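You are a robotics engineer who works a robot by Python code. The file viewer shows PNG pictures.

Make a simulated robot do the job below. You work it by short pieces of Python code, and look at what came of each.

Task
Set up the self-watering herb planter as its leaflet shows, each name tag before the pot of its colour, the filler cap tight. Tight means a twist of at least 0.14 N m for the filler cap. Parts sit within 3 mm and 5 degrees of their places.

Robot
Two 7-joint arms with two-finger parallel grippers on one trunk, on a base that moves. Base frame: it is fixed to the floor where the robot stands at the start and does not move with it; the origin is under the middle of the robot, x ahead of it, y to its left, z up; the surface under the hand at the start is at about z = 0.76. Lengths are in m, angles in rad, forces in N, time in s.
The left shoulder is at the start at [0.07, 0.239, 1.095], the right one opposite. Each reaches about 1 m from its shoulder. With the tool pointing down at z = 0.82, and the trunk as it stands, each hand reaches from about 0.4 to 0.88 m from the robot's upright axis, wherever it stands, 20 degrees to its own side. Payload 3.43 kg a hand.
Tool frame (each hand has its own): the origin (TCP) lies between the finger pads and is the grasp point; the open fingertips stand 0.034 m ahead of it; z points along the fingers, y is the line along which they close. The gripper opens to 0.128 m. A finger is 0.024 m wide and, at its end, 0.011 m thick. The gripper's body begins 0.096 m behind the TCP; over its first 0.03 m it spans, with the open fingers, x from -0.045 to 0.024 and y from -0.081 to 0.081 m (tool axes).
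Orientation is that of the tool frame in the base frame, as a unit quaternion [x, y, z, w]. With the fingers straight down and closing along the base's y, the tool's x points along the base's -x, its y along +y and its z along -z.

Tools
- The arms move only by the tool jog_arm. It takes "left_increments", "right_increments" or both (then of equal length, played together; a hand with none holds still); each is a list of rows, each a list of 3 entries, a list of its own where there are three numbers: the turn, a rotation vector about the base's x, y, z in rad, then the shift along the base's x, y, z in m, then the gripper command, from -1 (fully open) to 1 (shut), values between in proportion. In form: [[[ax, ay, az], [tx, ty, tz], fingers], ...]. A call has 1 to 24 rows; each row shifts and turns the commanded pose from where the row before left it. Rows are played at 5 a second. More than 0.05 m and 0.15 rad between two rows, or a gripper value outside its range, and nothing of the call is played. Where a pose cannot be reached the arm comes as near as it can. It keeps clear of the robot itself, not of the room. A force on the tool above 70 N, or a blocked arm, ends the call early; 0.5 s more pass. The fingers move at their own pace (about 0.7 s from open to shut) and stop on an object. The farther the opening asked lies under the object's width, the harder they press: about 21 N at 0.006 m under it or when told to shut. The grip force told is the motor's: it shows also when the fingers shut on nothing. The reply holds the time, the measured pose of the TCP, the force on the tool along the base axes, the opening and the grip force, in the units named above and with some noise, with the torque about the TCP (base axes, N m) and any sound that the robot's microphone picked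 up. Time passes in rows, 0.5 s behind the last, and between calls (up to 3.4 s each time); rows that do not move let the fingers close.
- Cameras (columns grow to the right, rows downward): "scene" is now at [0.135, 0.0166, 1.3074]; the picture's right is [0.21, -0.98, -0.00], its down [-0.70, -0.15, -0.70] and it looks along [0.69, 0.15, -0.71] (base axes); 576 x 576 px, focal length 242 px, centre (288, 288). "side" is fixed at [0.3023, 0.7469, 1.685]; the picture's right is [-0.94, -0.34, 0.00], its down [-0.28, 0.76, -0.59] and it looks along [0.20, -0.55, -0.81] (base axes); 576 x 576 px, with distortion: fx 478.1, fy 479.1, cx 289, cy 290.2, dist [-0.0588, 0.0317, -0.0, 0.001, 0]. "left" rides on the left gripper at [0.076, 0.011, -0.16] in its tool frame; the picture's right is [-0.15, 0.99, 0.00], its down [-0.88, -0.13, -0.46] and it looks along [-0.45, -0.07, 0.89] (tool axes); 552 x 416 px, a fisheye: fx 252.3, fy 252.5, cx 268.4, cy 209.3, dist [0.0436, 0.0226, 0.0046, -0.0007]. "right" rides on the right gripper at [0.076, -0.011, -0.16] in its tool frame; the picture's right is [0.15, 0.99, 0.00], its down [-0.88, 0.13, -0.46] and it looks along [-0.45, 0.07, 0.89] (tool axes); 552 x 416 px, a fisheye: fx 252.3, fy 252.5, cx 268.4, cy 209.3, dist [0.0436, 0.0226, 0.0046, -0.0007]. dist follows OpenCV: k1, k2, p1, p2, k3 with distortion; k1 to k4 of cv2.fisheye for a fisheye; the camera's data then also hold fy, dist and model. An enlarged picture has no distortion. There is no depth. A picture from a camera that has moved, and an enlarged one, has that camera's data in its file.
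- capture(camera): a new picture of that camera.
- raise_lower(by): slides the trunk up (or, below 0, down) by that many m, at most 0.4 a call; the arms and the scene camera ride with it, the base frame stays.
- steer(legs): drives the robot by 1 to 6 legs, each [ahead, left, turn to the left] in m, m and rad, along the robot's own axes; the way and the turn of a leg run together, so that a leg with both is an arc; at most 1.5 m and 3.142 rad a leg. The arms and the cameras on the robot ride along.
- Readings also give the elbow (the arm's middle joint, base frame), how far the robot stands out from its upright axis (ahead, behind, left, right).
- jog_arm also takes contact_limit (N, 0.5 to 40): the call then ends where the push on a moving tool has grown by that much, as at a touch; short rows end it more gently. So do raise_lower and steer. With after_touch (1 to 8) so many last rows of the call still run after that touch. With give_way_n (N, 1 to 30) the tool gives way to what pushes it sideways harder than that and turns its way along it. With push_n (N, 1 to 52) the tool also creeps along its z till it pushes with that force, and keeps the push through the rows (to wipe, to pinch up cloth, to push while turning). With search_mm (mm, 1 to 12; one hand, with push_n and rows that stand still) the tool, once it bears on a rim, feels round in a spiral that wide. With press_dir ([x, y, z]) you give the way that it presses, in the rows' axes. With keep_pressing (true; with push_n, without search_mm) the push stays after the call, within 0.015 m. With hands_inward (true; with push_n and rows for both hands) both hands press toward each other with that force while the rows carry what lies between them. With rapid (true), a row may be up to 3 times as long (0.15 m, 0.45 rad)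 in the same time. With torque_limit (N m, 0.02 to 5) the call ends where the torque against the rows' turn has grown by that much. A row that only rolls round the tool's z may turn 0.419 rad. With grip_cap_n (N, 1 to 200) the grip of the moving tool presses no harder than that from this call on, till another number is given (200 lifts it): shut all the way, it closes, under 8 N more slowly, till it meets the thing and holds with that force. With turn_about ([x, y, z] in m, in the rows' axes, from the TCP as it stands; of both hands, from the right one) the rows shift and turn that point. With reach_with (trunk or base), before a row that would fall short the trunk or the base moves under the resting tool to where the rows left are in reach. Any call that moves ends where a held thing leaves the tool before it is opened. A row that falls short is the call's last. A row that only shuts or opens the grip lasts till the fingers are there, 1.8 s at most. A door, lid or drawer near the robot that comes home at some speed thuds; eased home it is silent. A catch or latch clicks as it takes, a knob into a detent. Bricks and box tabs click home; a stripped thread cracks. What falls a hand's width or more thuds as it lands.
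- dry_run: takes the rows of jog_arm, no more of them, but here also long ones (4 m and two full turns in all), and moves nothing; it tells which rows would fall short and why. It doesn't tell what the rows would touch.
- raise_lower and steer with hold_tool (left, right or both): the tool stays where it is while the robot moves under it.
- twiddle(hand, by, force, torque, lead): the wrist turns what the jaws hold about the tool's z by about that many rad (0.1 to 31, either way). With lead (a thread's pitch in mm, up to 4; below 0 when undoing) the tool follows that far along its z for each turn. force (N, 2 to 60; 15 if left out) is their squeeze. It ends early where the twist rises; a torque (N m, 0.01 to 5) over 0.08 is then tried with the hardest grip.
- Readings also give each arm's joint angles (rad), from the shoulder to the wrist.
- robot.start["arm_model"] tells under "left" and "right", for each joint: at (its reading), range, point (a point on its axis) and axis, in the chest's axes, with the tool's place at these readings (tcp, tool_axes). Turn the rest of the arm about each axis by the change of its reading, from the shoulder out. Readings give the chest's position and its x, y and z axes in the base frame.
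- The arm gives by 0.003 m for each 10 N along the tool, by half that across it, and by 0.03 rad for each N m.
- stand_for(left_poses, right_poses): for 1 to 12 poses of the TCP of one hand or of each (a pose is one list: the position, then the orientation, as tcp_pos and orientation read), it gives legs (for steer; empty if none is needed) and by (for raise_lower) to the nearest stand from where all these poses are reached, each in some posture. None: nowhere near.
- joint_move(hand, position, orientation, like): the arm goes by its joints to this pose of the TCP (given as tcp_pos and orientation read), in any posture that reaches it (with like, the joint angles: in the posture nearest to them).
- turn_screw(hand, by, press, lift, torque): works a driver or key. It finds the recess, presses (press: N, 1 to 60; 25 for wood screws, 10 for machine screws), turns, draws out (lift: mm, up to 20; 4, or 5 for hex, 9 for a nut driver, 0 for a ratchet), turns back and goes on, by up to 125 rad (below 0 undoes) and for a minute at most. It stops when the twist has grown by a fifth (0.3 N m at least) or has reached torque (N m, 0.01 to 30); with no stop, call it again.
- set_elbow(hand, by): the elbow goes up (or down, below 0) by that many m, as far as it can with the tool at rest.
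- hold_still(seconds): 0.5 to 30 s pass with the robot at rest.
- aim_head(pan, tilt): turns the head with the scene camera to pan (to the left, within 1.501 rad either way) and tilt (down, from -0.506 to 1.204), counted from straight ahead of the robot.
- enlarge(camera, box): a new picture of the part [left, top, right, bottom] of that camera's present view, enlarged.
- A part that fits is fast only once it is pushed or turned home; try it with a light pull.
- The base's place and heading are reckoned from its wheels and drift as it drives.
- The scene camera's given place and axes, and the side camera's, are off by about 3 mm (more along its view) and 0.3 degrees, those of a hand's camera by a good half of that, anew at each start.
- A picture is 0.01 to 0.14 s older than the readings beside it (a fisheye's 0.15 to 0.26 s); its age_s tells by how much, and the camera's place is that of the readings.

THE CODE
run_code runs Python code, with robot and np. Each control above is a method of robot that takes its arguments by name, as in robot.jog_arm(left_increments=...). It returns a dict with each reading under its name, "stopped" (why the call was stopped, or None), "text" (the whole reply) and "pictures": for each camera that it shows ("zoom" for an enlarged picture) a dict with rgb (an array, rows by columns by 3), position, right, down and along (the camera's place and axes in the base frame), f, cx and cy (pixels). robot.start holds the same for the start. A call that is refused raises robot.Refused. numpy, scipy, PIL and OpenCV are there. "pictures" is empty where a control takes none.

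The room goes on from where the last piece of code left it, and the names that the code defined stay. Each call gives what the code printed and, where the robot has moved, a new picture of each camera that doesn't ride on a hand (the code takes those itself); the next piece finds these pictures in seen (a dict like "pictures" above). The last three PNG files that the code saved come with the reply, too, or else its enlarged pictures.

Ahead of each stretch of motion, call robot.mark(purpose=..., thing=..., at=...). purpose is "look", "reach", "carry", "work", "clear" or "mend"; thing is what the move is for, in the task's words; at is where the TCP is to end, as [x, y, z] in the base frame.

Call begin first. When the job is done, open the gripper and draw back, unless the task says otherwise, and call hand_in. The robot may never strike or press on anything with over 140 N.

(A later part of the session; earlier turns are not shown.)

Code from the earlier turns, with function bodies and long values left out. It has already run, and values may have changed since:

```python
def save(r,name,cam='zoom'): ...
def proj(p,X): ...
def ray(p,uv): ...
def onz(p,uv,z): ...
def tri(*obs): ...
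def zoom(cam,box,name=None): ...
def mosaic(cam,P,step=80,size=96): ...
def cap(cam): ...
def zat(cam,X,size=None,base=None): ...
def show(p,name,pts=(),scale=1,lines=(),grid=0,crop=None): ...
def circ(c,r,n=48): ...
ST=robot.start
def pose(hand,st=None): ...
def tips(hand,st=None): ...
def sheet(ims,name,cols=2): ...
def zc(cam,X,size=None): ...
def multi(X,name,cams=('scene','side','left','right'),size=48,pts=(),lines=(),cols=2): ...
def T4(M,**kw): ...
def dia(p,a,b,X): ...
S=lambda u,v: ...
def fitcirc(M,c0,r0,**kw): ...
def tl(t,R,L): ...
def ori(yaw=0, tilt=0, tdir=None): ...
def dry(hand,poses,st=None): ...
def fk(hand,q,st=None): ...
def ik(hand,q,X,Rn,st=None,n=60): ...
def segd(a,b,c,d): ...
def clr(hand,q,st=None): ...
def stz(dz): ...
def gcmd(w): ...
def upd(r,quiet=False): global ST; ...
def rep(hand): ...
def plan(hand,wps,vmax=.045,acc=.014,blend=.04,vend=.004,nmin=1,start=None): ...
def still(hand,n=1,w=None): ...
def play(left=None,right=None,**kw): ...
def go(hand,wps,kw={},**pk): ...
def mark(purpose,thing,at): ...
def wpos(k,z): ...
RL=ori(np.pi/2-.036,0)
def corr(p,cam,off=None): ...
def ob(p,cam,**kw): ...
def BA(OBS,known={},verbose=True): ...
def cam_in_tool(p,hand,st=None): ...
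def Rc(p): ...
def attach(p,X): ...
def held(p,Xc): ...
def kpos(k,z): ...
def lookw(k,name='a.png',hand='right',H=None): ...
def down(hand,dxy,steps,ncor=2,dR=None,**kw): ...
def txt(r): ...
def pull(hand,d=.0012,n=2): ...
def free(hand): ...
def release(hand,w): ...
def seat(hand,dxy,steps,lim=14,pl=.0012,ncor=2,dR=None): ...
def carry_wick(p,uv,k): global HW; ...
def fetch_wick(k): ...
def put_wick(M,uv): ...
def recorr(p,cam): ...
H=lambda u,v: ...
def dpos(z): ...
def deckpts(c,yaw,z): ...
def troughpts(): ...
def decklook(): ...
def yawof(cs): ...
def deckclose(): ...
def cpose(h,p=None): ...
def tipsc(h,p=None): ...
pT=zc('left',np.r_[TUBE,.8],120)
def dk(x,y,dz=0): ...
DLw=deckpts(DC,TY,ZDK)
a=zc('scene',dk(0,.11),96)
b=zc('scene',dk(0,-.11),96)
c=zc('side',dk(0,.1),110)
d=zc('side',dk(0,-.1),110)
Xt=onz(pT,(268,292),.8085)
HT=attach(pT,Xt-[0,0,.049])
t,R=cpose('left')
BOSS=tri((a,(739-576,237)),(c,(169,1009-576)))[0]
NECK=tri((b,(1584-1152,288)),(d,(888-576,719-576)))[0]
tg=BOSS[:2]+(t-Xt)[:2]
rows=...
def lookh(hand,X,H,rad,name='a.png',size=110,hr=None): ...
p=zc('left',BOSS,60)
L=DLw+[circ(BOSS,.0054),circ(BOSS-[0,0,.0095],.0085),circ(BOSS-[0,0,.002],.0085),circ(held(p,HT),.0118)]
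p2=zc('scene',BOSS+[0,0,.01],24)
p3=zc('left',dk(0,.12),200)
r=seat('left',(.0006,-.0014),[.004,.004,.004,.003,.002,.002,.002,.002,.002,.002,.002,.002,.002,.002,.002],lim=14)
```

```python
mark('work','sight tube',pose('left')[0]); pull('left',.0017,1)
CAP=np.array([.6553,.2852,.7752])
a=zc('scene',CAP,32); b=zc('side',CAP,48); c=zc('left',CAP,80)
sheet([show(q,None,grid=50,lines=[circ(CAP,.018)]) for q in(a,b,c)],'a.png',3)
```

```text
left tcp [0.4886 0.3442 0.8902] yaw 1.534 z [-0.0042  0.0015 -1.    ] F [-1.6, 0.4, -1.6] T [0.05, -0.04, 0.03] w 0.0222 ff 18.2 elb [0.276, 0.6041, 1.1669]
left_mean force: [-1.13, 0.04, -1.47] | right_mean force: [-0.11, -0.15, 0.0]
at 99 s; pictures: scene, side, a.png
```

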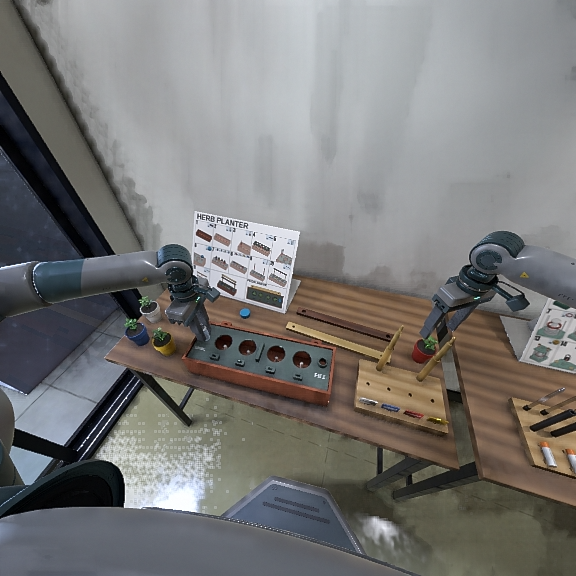

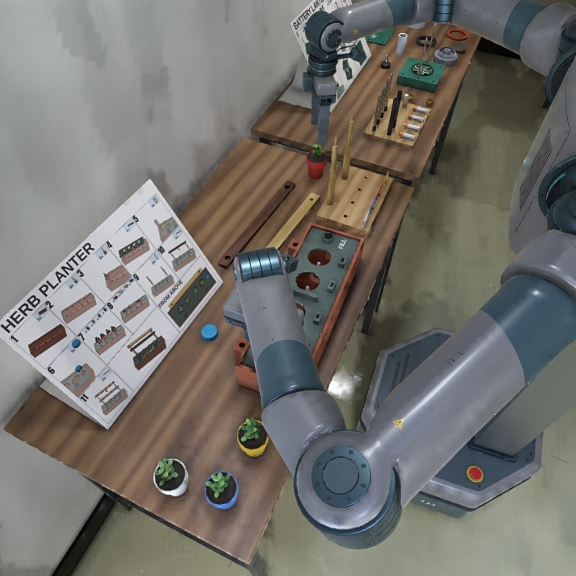

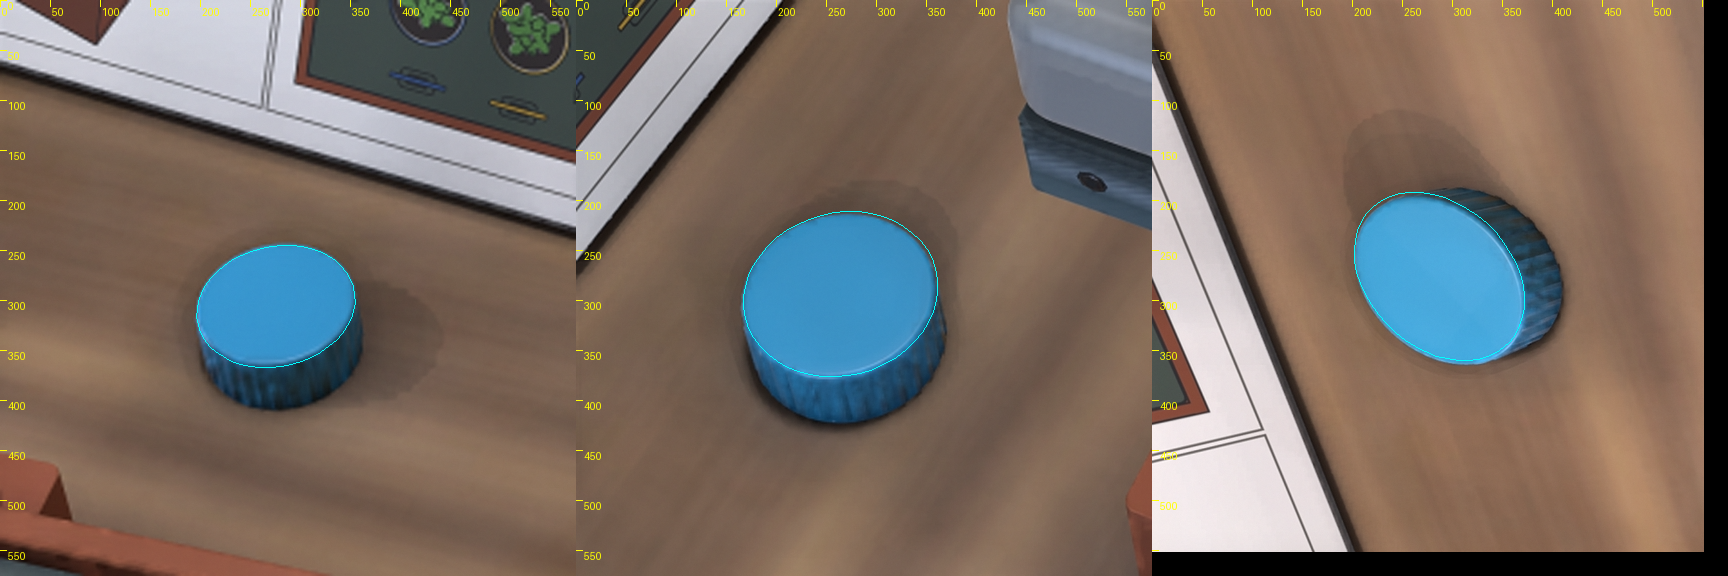

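```python
q=ST['left_joint angles']
for X,y in [([.489,.344,.94],1.53),([.655,.285,.92],2.3),([.655,.285,.801],2.5),([.655,.285,.9],2.6),([.477,-.01,.91],3.4),([.477,-.01,.885],3.9),([.477,-.01,.885],4.3),([.477,-.01,.885],3),([.477,-.01,.885],2),([.477,-.01,.885],1),([.477,-.01,.885],0),([.477,-.01,.885],-.5),([.477,-.01,.885],-1)]:
    q,e=ik('left',q,np.array(X),ori(y),n=200); P=fk('left',q)[0]; print(X,y,round(e,4),q.round(2),P[3])
print([l for l in r['text'].split('\n') if 'allow' in l])
print(dry('left',[([.489,.344,.94],ori(1.53)),([.655,.285,.92],ori(2.5)),([.655,.285,.801],ori(2.5)),([.655,.285,.9],ori(2.6)),([.477,-.01,.91],ori(4.0)),([.477,-.01,.885],ori(4.0))]+[([.477,-.01,.885],ori(y)) for y in(3,2,1,0,-.7)]))
```

```text
[0.489, 0.344, 0.94] 1.53 0.0 [ 1.24  1.11 -1.39  2.12 -1.75  1.55 -0.61] [0.2798 0.6096 1.1884]
[0.655, 0.285, 0.92] 2.3 0.0 [ 1.27  0.73 -1.36  1.55 -1.79  1.58 -0.04] [0.3969 0.5035 1.1612]
[0.655, 0.285, 0.801] 2.5 0.0 [ 1.12  0.68 -1.4   1.42 -1.9   1.4   0.1 ] [0.3901 0.4846 1.1035]
[0.655, 0.285, 0.9] 2.6 0.0 [ 1.23  0.73 -1.34  1.54 -1.82  1.56  0.24] [0.3948 0.5009 1.1475]
[0.477, -0.01, 0.91] 3.4 0.0001 [ 1.13  0.26 -1.35  1.95 -1.94  1.81  1.85] [0.4543 0.3207 1.0789]
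[0.477, -0.01, 0.885] 3.9 0.0 [ 1.04  0.26 -1.31  1.93 -2.03  1.83  2.3 ] [0.4388 0.3178 1.0471]
[0.477, -0.01, 0.885] 4.3 0.0001 [ 0.99  0.24 -1.25  1.93 -2.07  1.89  2.67] [0.4298 0.3123 1.0299]
[0.477, -0.01, 0.885] 3 0.0 [ 1.14  0.27 -1.44  1.93 -1.95  1.72  1.45] [0.4552 0.3254 1.0831]
[0.477, -0.01, 0.885] 2 0.0 [ 1.24  0.28 -1.55  1.93 -1.89  1.61  0.5 ] [0.4683 0.3281 1.1181]
[0.477, -0.01, 0.885] 1 0.0 [ 1.33  0.28 -1.65  1.93 -1.84  1.51 -0.48] [0.4777 0.3271 1.1488]
[0.477, -0.01, 0.885] 0 0.0 [ 1.4   0.27 -1.74  1.93 -1.8   1.43 -1.45] [0.4844 0.3237 1.1757]
[0.477, -0.01, 0.885] -0.5 0.0 [ 1.43  0.26 -1.78  1.93 -1.79  1.39 -1.94] [0.4869 0.3214 1.1879]
[0.477, -0.01, 0.885] -1 0.0001 [ 1.46  0.26 -1.82  1.93 -1.77  1.36 -2.44] [0.489  0.3188 1.1993]
["left joints allow a turn about the tool's z of: [2.269, -3.665]"]
every row is in reach
at 99 s; pictures: scene, side
```

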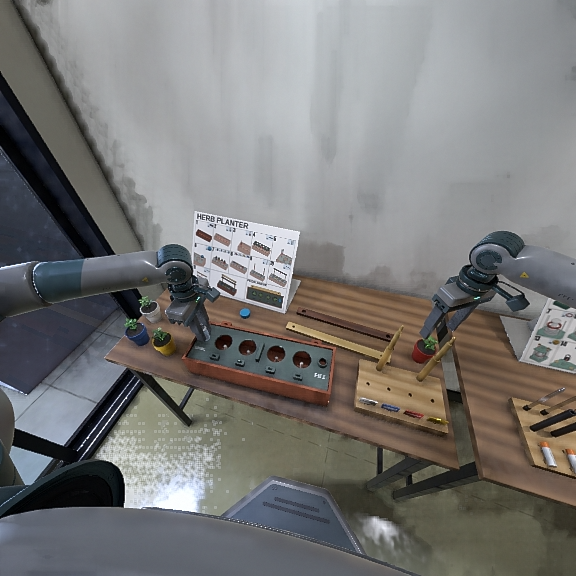

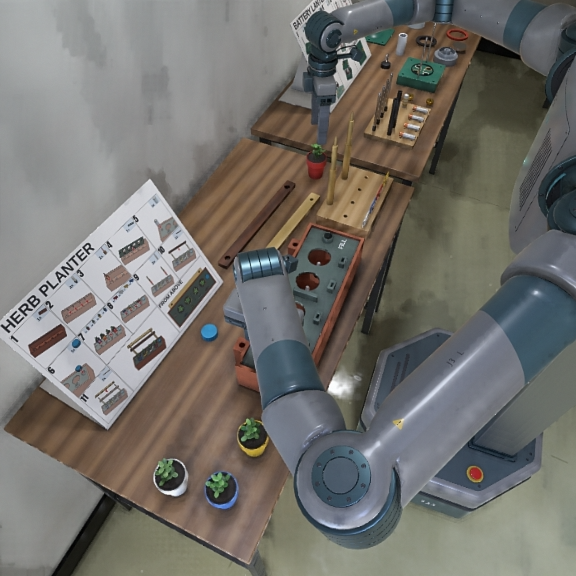

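```python
mark('clear','sight tube',pose('left')[0]+[0,0,.05]); release('left',.038)
t,R=cpose('left'); CAP=np.array([.6551,.2852,.7752]); RCp=ori(2.6)
mark('reach','filler cap',np.r_[CAP[:2],.8005])
rows=plan('left',[(np.r_[t[:2],.945],ori(1.6),.042),(np.r_[CAP[:2],.91],ori(2.45),.054),(np.r_[CAP[:2],.84],RCp,None),(np.r_[CAP[:2],.8005],RCp,.052)],blend=[.035,.05,.02],start=(t,R))
play(left=rows+still('left',1,.052)); rep('left'); print(cpose('left')[0])
p=zc('left',CAP,130); show(p,'a.png',grid=50,lines=[circ(CAP,.018)]+tipsc('left'),pts=[CAP],scale=1.5)
```

```text
left tcp [0.6535 0.2877 0.8022] yaw 2.595 z [ 0.0019 -0.0005 -1.    ] F [0.1, 0.5, -0.5] T [-0.03, -0.02, -0.02] w 0.0525 ff 0.0 elb [0.3851, 0.4883, 1.1]
[0.6531 0.2878 0.802 ]
at 103 s; pictures: scene, side, a.png
```

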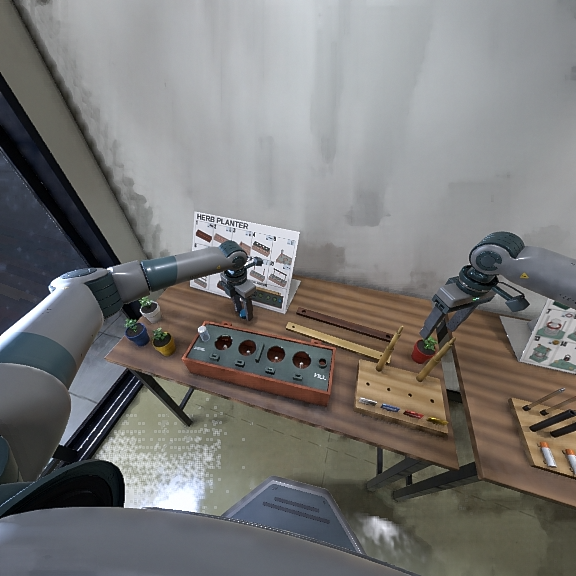

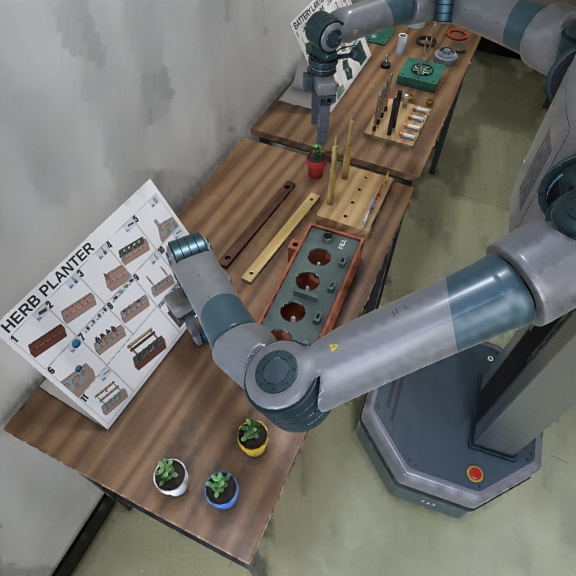

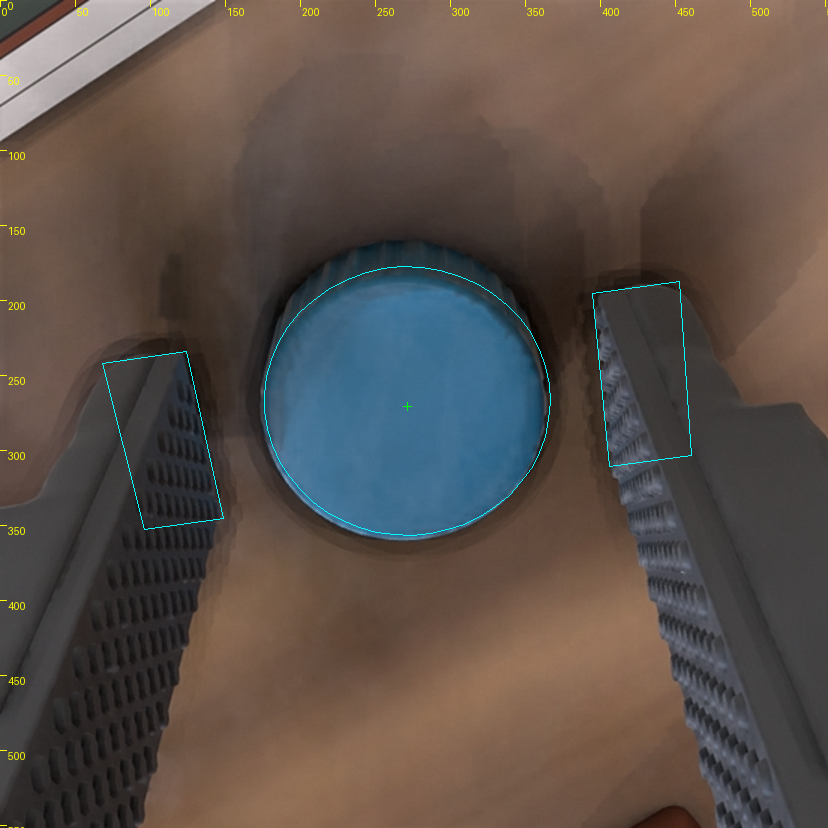

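```python
Xc=onz(p,(404/1.5,411/1.5),.7752); t,R=cpose('left'); d=np.r_[Xc[:2],.8007]-t; print(Xc,d)
play(left=[[[0,0,0],list(d),gcmd(.046)],[[0,0,0],[0,0,0],gcmd(.042)]]); play(left=still('left',1,0),grip_cap_n=11); rep('left')
pC=zc('left',CAP,130); t,R=cpose('left'); print(t); show(pC,'a.png',grid=50,lines=[circ(np.r_[t[:2],.7752],.018)]+tipsc('left'),pts=[np.r_[t[:2],.7752]],scale=1.5)
```

```text
[0.6549 0.2859 0.7752] [ 0.0018 -0.002  -0.0013]
left tcp [0.6554 0.2853 0.798 ] yaw 2.595 z [-0.0019  0.0005 -1.    ] F [-0.5, 0.0, -0.7] T [0.0, -0.04, -0.04] w 0.0355 ff 10.5 elb [0.3899, 0.4874, 1.1035]
[0.6548 0.2845 0.7993]
at 104 s; pictures: scene, side, a.png
```

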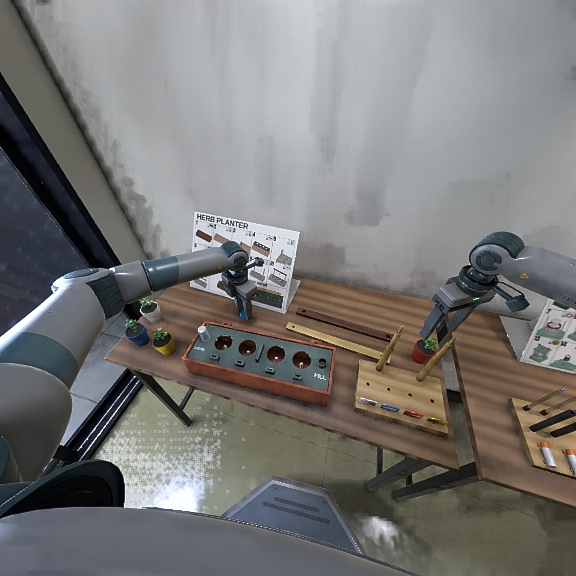

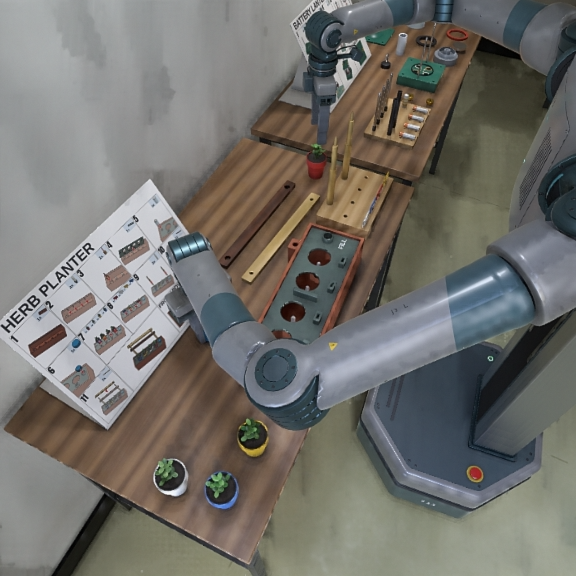

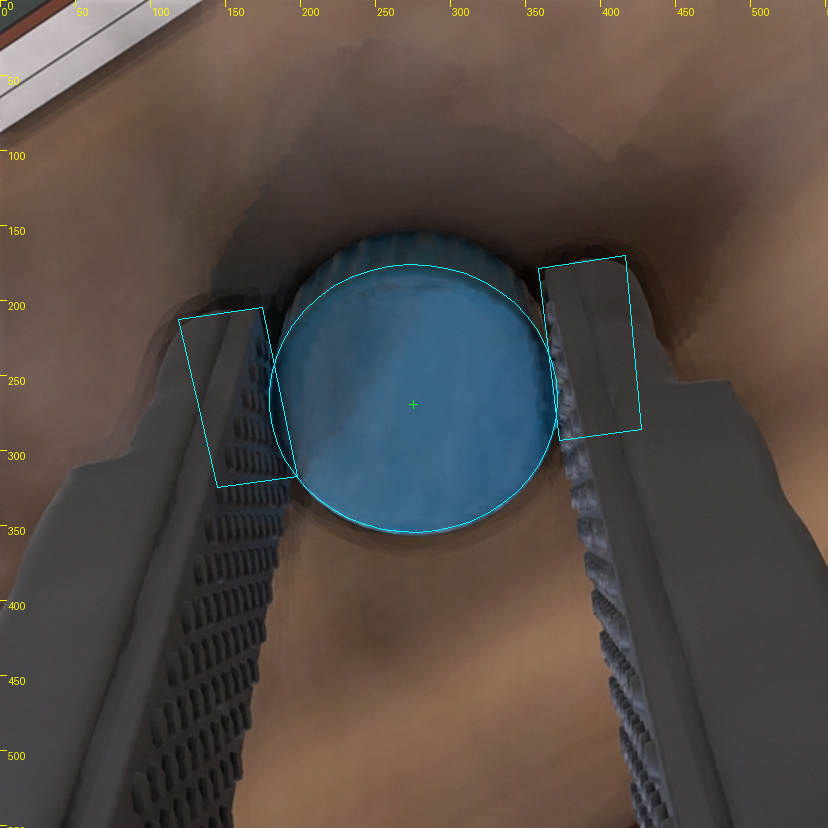

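```python
t,R=cpose('left'); HC=attach(pC,np.r_[t[:2],.7598]); RN=ori(4.0)
mark('carry','filler cap',np.r_[NECK[:2],.885])
rows=plan('left',[(np.r_[t[:2],.925],ori(2.8),None),(np.r_[NECK[:2],.93],ori(3.95),None),(np.r_[NECK[:2],.903],RN,None)],blend=[.06,.02],start=(t,R))
play(left=rows+still('left',2)); rep('left'); print(cpose('left')[0])
p=zc('left',NECK,130); p2=zc('scene',NECK+[0,0,.01],40); p3=zc('side',NECK+[0,0,.01],48); Xh=held(p,HC); print(Xh,NECK)
L=[circ(NECK,.0118),circ(NECK-[0,0,.0142],.014),circ(Xh,.018)]+DLw
sheet([show(q,None,grid=50,lines=L) for q in(p,p2,p3)]+[show(q,None) for q in(p,p2,p3)],'a.png',3)
```

```text
left tcp [ 0.478  -0.0089  0.9036] yaw -2.290 z [ 0.  0. -1.] F [-0.3, -0.5, 0.3] T [-0.02, -0.02, 0.0] w 0.0355 ff 10.7 elb [0.4622, 0.3262, 1.0994]
[ 0.4771 -0.0109  0.9041]
[ 0.4771 -0.0109  0.8646] [ 0.4773 -0.01    0.8507]
at 108 s; pictures: scene, side, a.png
```

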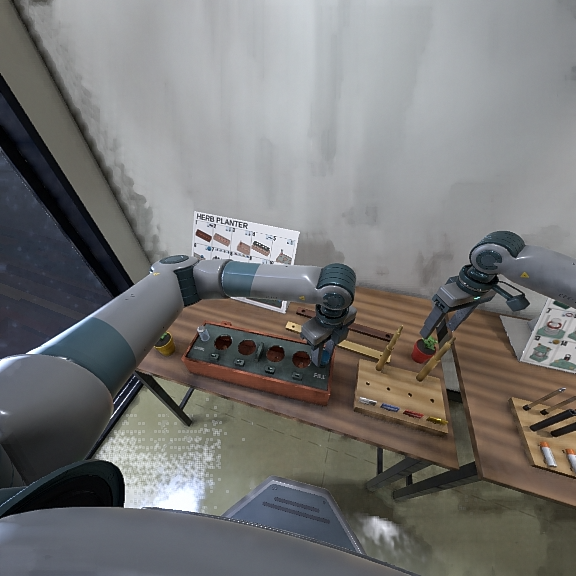

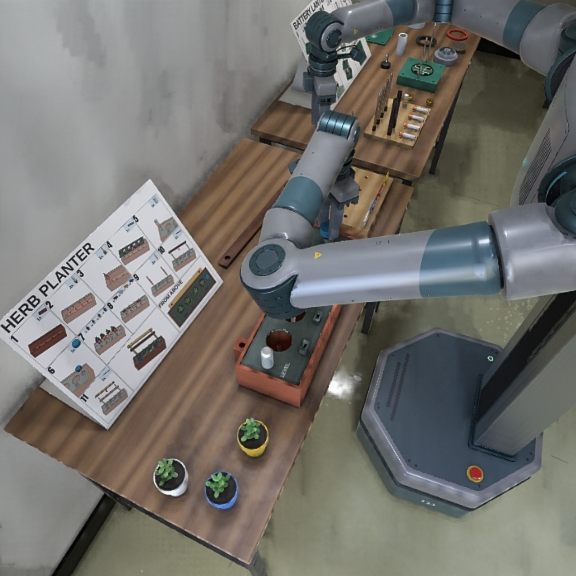

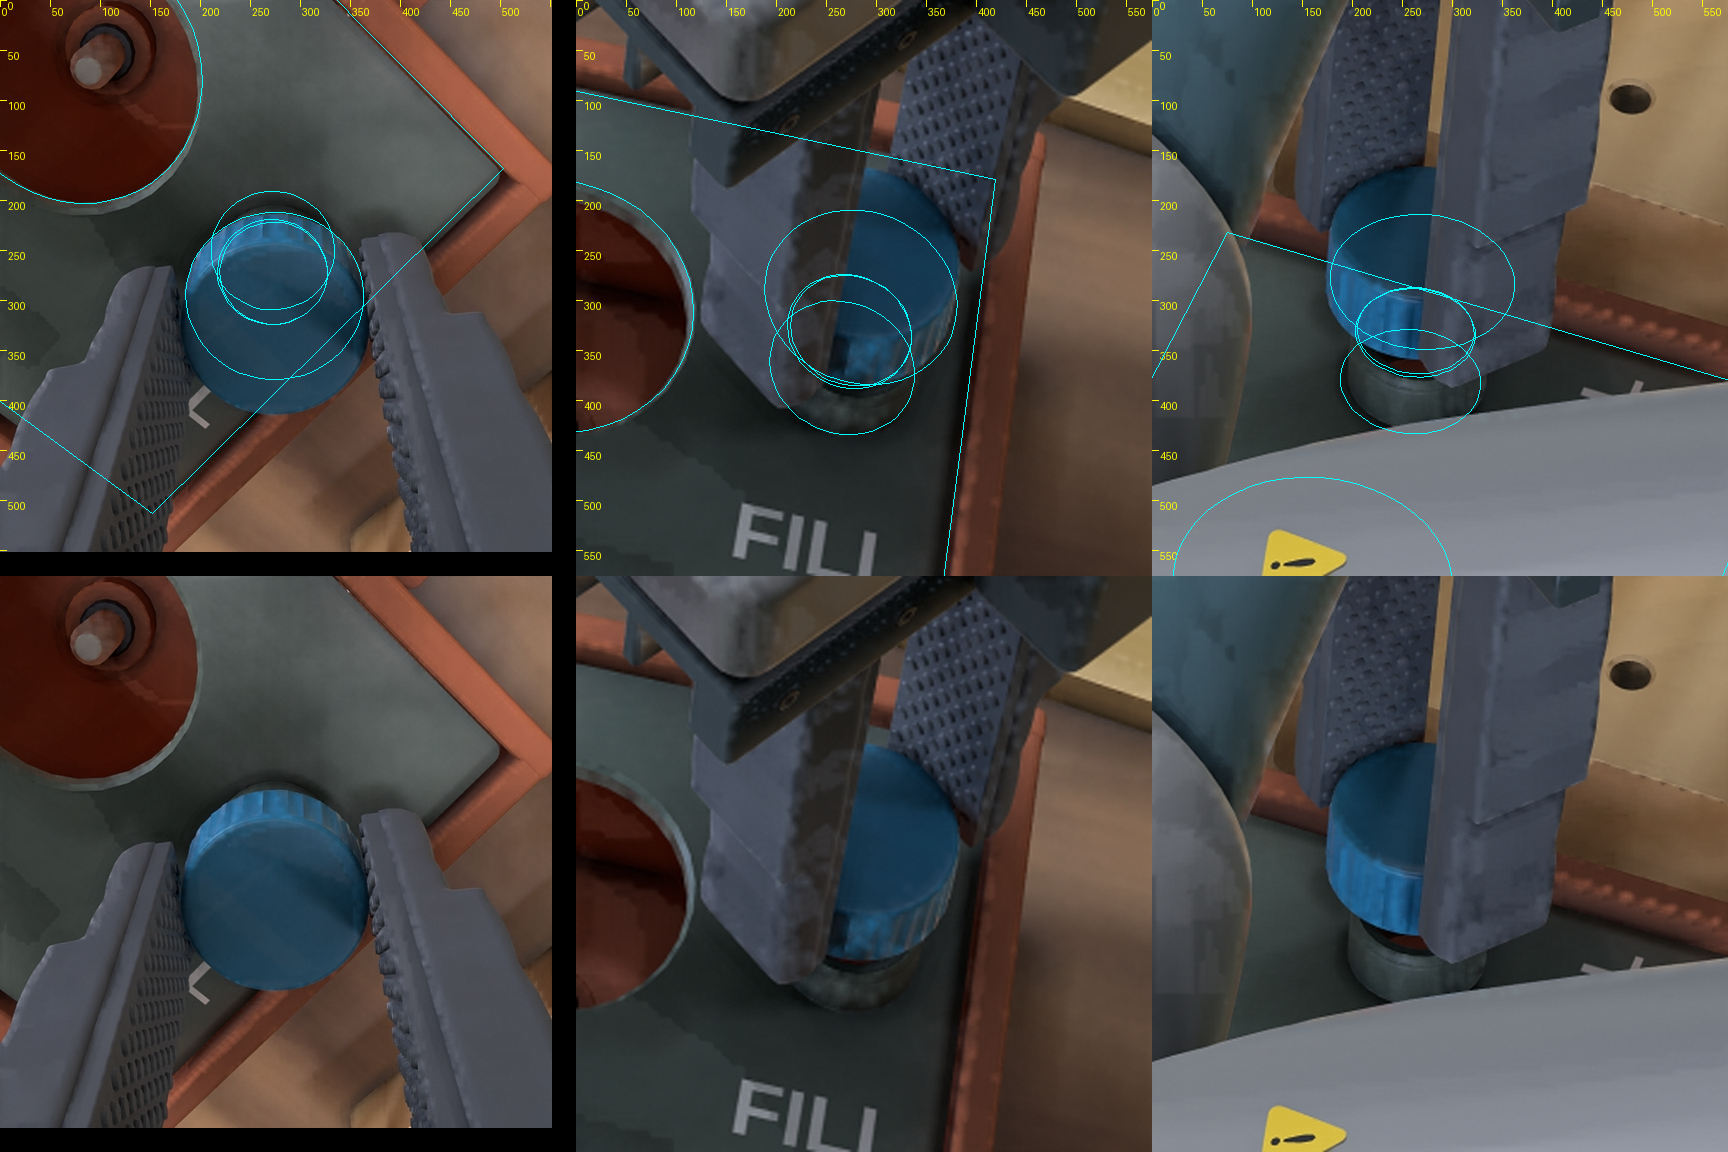

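```python
r=seat('left',(-.001,-.001),[.004,.004,.003,.002,.002,.002,.002,.002,.002,.002,.002,.002],lim=5)
p=zc('left',NECK,130); p2=zc('scene',NECK+[0,0,.01],40); p3=zc('side',NECK+[0,0,.01],48); Xh=held(p,HC); print(Xh,NECK)
sheet([show(q,None) for q in(p,p2,p3)],'a.png',3)
```

```text
STOPPED: stopped in row 11 (left hand): the force on the tool changed by as much as was asked; the commanded pose now lies on the row's line, as far along as the tool got
left tcp [ 0.4761 -0.0107  0.8835] yaw -2.288 z [ 0.001   0.0026 -1.    ] F [1.6, -0.4, 0.2] T [0.01, -0.03, 0.0] w 0.0355 ff 10.3 elb [0.4585, 0.326, 1.0915]
stopped in row 11 (left hand): the force on the tool changed by as much as was asked; the commanded pose now lies on the row's line, as far along as the tool got
[ 0.4764 -0.0109  0.8446] [ 0.4773 -0.01    0.8507]
at 111 s; pictures: scene, side, a.png
```

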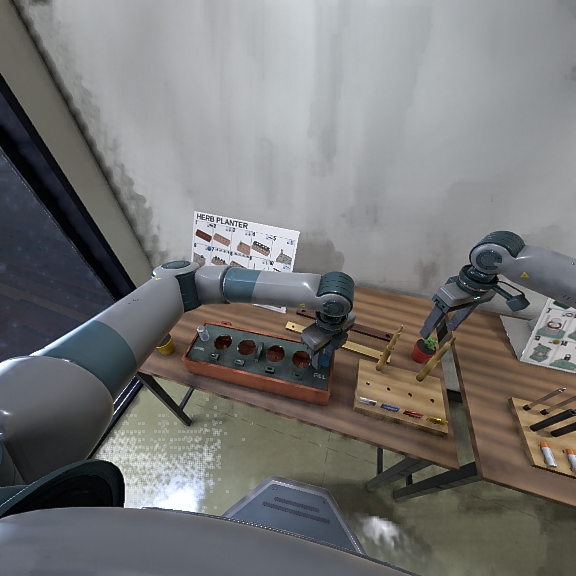

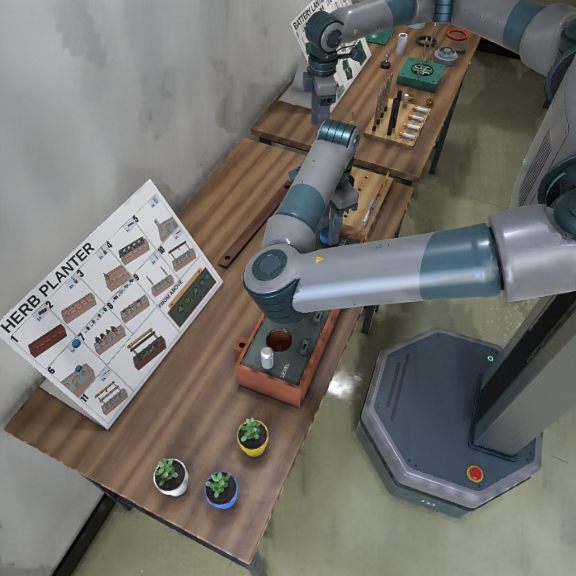

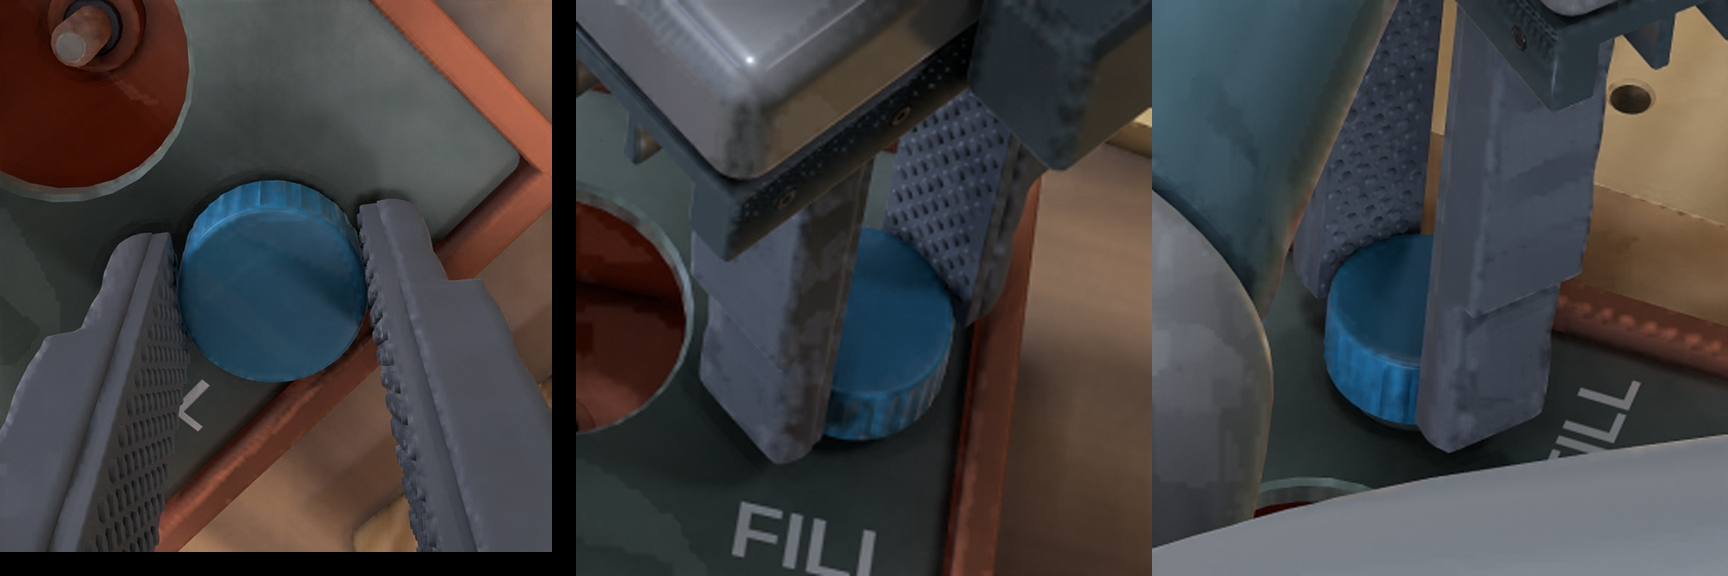

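```python
mark('work','filler cap',pose('left')[0]-[0,0,.004])
r=play(left=[[[0,0,-.15],[0,0,0],1] for _ in range(24)],push_n=4,torque_limit=.16); rep('left'); txt(r); print([l for l in r['text'].split('\n') if 'allow' in l])
```

```text
left tcp [ 0.478  -0.0108  0.8814] yaw 0.403 z [-0.0059 -0.0012 -1.    ] F [-1.5, -1.4, 4.6] T [-0.05, -0.01, 0.04] w 0.0355 ff 10.5 elb [0.4846, 0.3243, 1.1854]

["left joints allow a turn about the tool's z of: [1.92, -4.189]"]
at 116 s; pictures: scene, side
```

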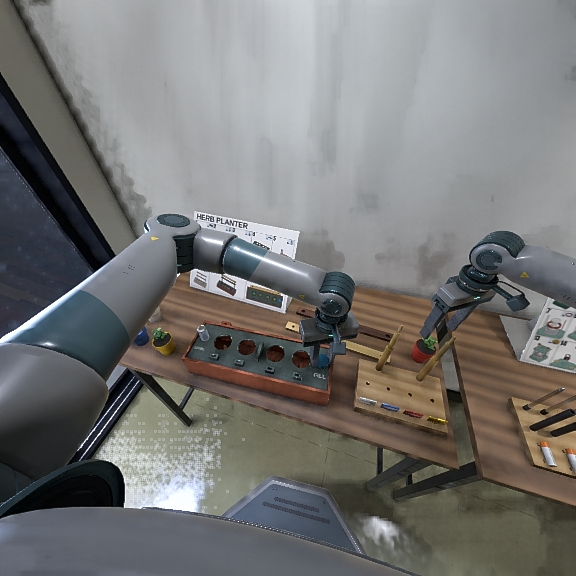

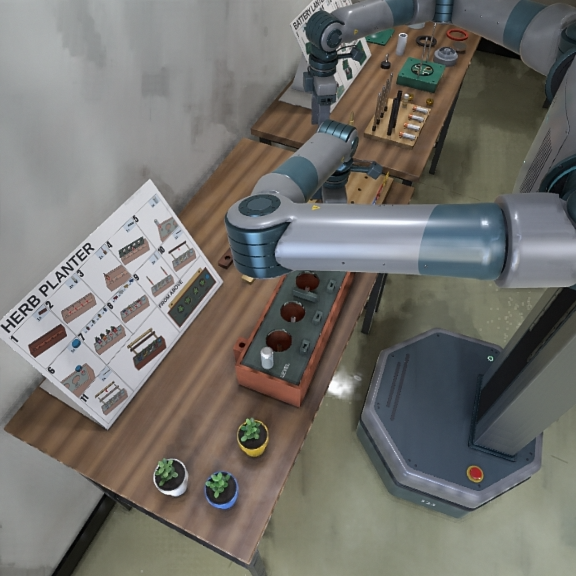

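```python
r=play(left=[[[0,0,-.1],[0,0,0],1] for _ in range(18)],push_n=4,torque_limit=.14); rep('left'); txt(r); print([l for l in r['text'].split('\n') if 'allow' in l])
```

```text
left tcp [ 0.4768 -0.0099  0.8795] yaw -1.401 z [-0.0048  0.0067 -1.    ] F [-2.8, 0.6, 4.3] T [0.0, -0.07, 0.06] w 0.0355 ff 10.7 elb [0.492, 0.3109, 1.2206]

["left joints allow a turn about the tool's z of: [0.175, -6.109]"]
at 120 s; pictures: scene, side
```

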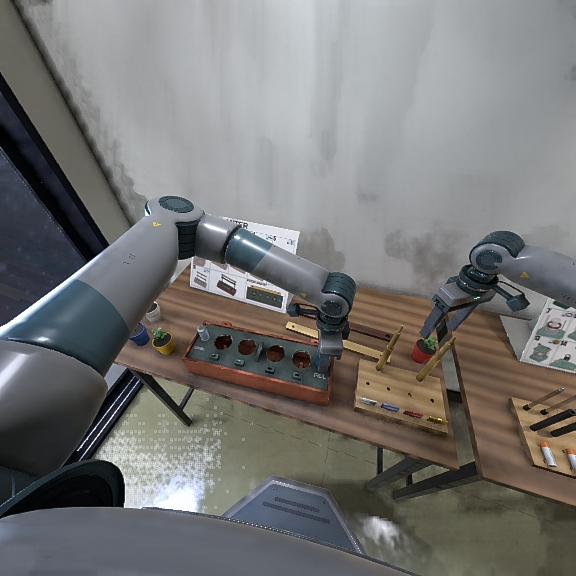

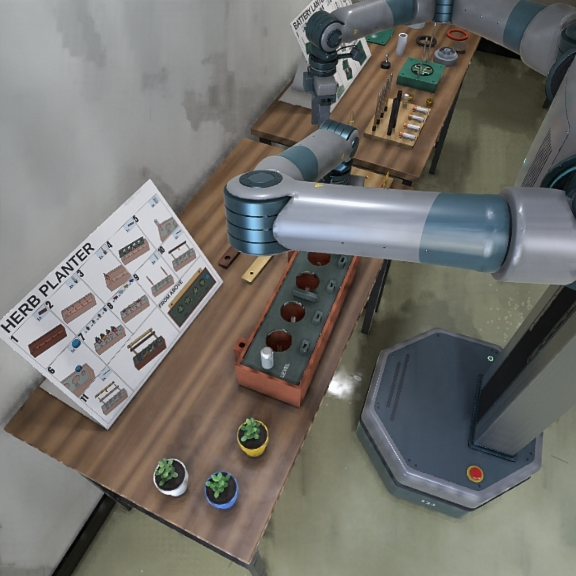

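```python
play(left=[[[0,0,0],[-.0005,0,.0015],1],[[0,0,0],[0,0,0],gcmd(.046)]])
rows=[[[0,0,.12],[0,0,.002],gcmd(.046)]]+[[[0,0,a],[0,0,0],gcmd(.046)] for a in[.3]+[.41]*7+[.3,.12]]
try: play(left=rows)
except robot.Refused as e: print('refused',e); raise
play(left=still('left',1,0)); rep('left')
r=play(left=[[[0,0,-.1],[0,0,0],1] for _ in range(24)],push_n=3,torque_limit=.15); rep('left'); txt(r)
```

```text
left tcp [ 0.4768 -0.0108  0.8831] yaw 2.310 z [-0.0026 -0.001  -1.    ] F [-0.7, 0.1, -0.3] T [-0.02, -0.01, -0.01] w 0.0353 ff 9.9 elb [0.4712, 0.3271, 1.1293]
left tcp [ 0.4746 -0.0104  0.8817] yaw -0.090 z [ 0.0001  0.002  -1.    ] F [0.5, -0.2, 3.4] T [-0.02, -0.02, 0.03] w 0.0353 ff 10.2 elb [0.486, 0.3187, 1.1891]
at 130 s; pictures: scene, side
```

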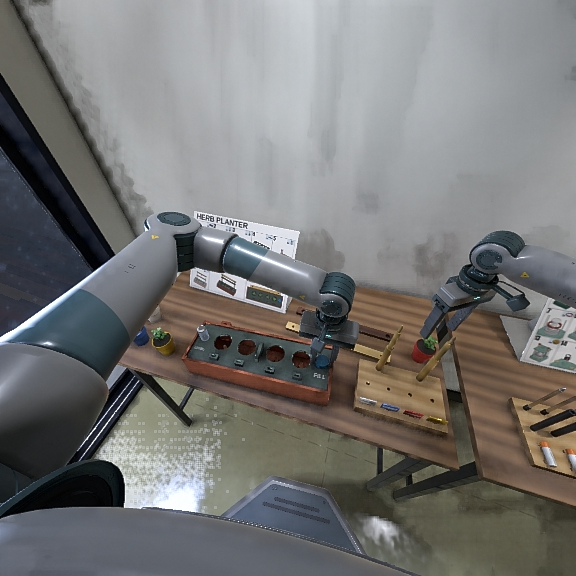

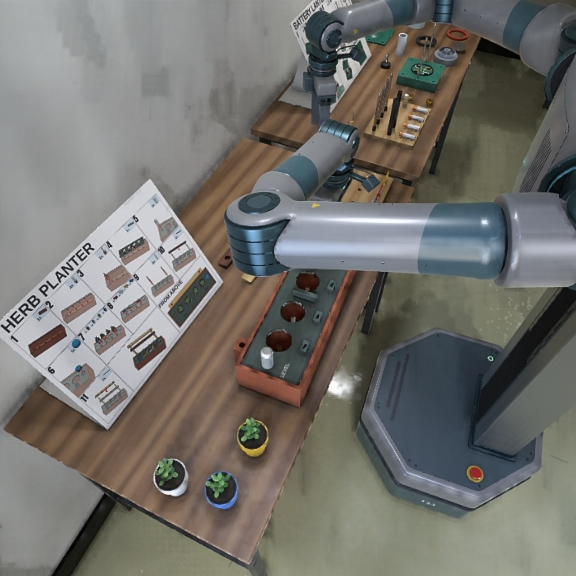

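```python
r=play(left=[[[0,0,-.085],[0,0,0],1] for _ in range(16)],push_n=3,torque_limit=.15); rep('left'); txt(r)
p=zc('left',NECK,130); p2=zc('scene',NECK+[0,0,.0],32)
L=[circ([.4765,-.0107,z],.018) for z in(.8365,.853)]
sheet([show(q,None,lines=L) for q in(p,p2)]+[show(p2,None)],'a.png',3)
```

```text
left tcp [ 0.4768 -0.0114  0.8806] yaw -1.453 z [ 0.0002 -0.0028 -1.    ] F [-0.5, -3.6, 2.4] T [-0.11, -0.07, 0.01] w 0.0353 ff 11.1 elb [0.4912, 0.3147, 1.2124]
at 134 s; pictures: scene, side, a.png
```

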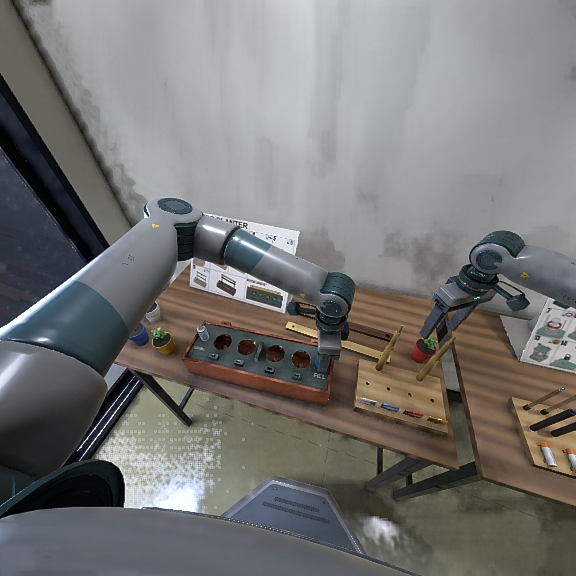

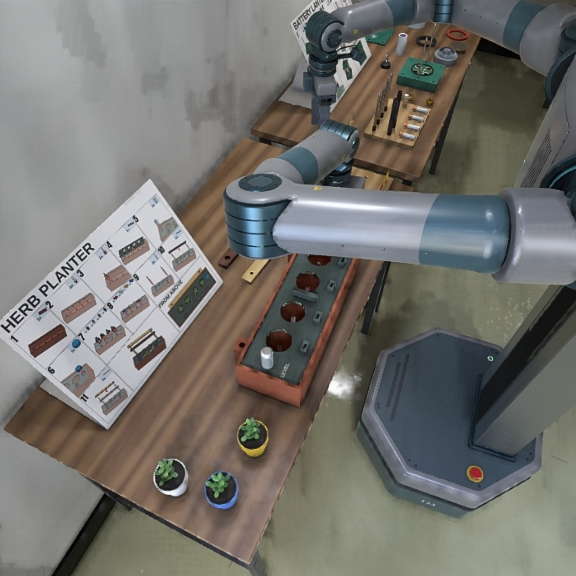

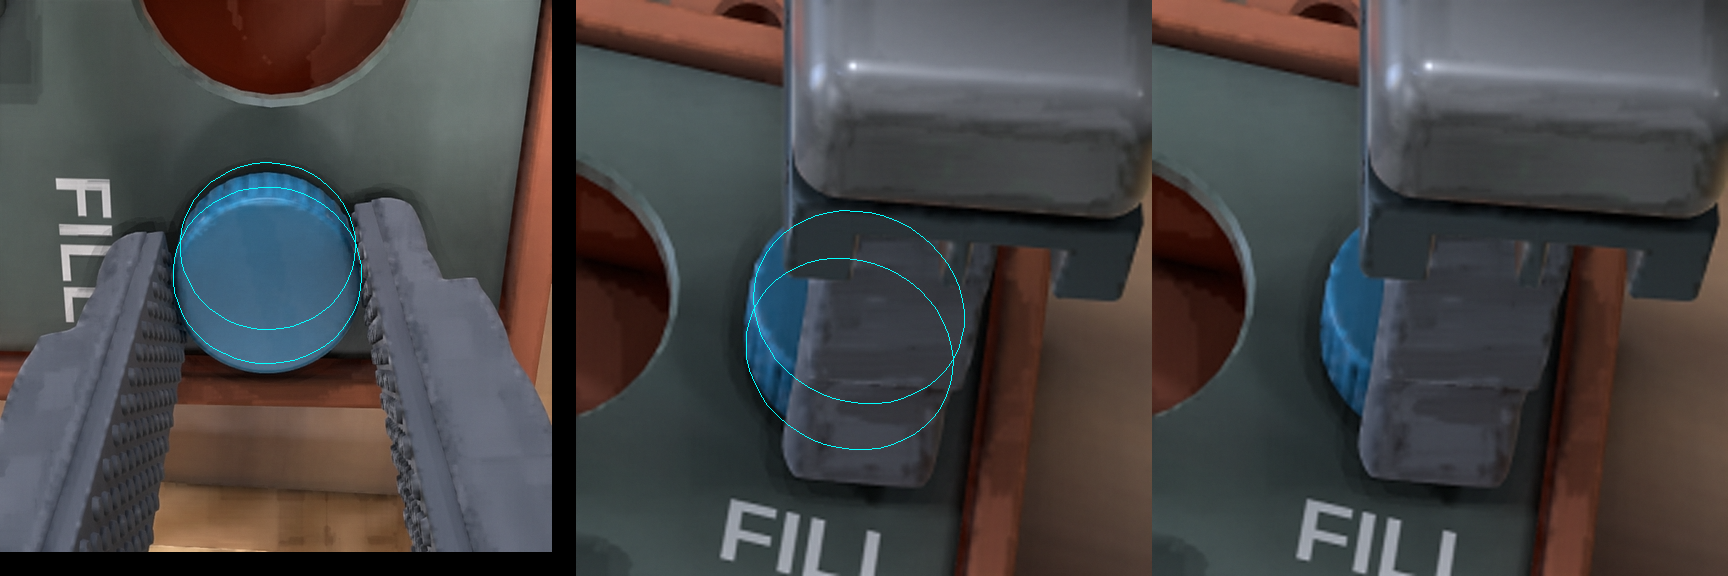

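```python
play(left=[[[0,0,0],[0,-.0004,.001],1],[[0,0,0],[0,0,0],gcmd(.046)]])
rows=[[[0,0,.12],[0,0,.0003],gcmd(.046)]]+[[[0,0,a],[0,0,0],gcmd(.046)] for a in[.3]+[.41]*7+[.3,.12]]
play(left=rows)
play(left=still('left',1,0)); rep('left')
r=play(left=[[[0,0,-.08],[0,0,0],1] for _ in range(24)],push_n=3,torque_limit=.15); rep('left'); txt(r)
```

```text
left tcp [ 0.4765 -0.0105  0.8803] yaw 2.259 z [ 0.0018 -0.0009 -1.    ] F [-0.3, -1.0, -0.1] T [-0.07, 0.03, 0.01] w 0.0354 ff 10.2 elb [0.47, 0.3312, 1.1204]
left tcp [ 0.4766 -0.0106  0.8794] yaw 0.340 z [-0.0003  0.002  -1.    ] F [0.9, 1.8, 2.5] T [0.01, -0.02, 0.01] w 0.0354 ff 10.1 elb [0.4845, 0.3244, 1.1692]
at 144 s; pictures: scene, side
```

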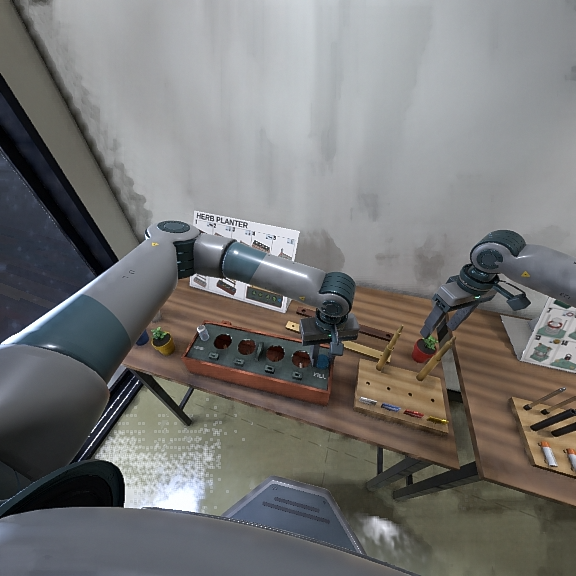

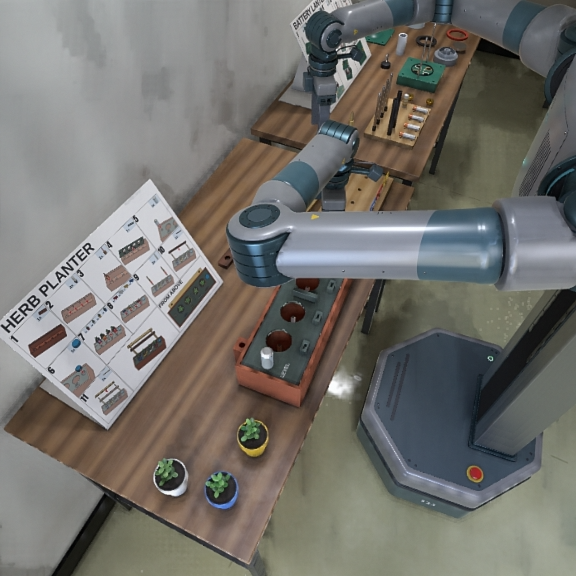

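```python
r=play(left=[[[0,0,-.075],[0,0,0],1] for _ in range(24)],push_n=3,torque_limit=.15); rep('left'); txt(r)
p=zc('left',NECK,130); p2=zc('scene',NECK+[0,0,.0],32)
L=[circ([.4765,-.0107,z],.018) for z in(.8365,.853)]
sheet([show(q,None,lines=L) for q in(p,p2)]+[show(p2,None)],'a.png',3)
```

```text
STOPPED: stopped in row 18 (left hand): the torque grew by the amount asked; the commanded pose is now the measured one
left tcp [ 0.4764 -0.0112  0.8792] yaw -0.947 z [-0.0053  0.0072 -1.    ] F [1.1, 1.0, 0.1] T [0.01, -0.01, -0.22] w 0.0355 ff 10.6 elb [0.4892, 0.3179, 1.1985]
stopped in row 18 (left hand): the torque grew by the amount asked; the commanded pose is now the measured one
at 148 s; pictures: scene, side, a.png
```

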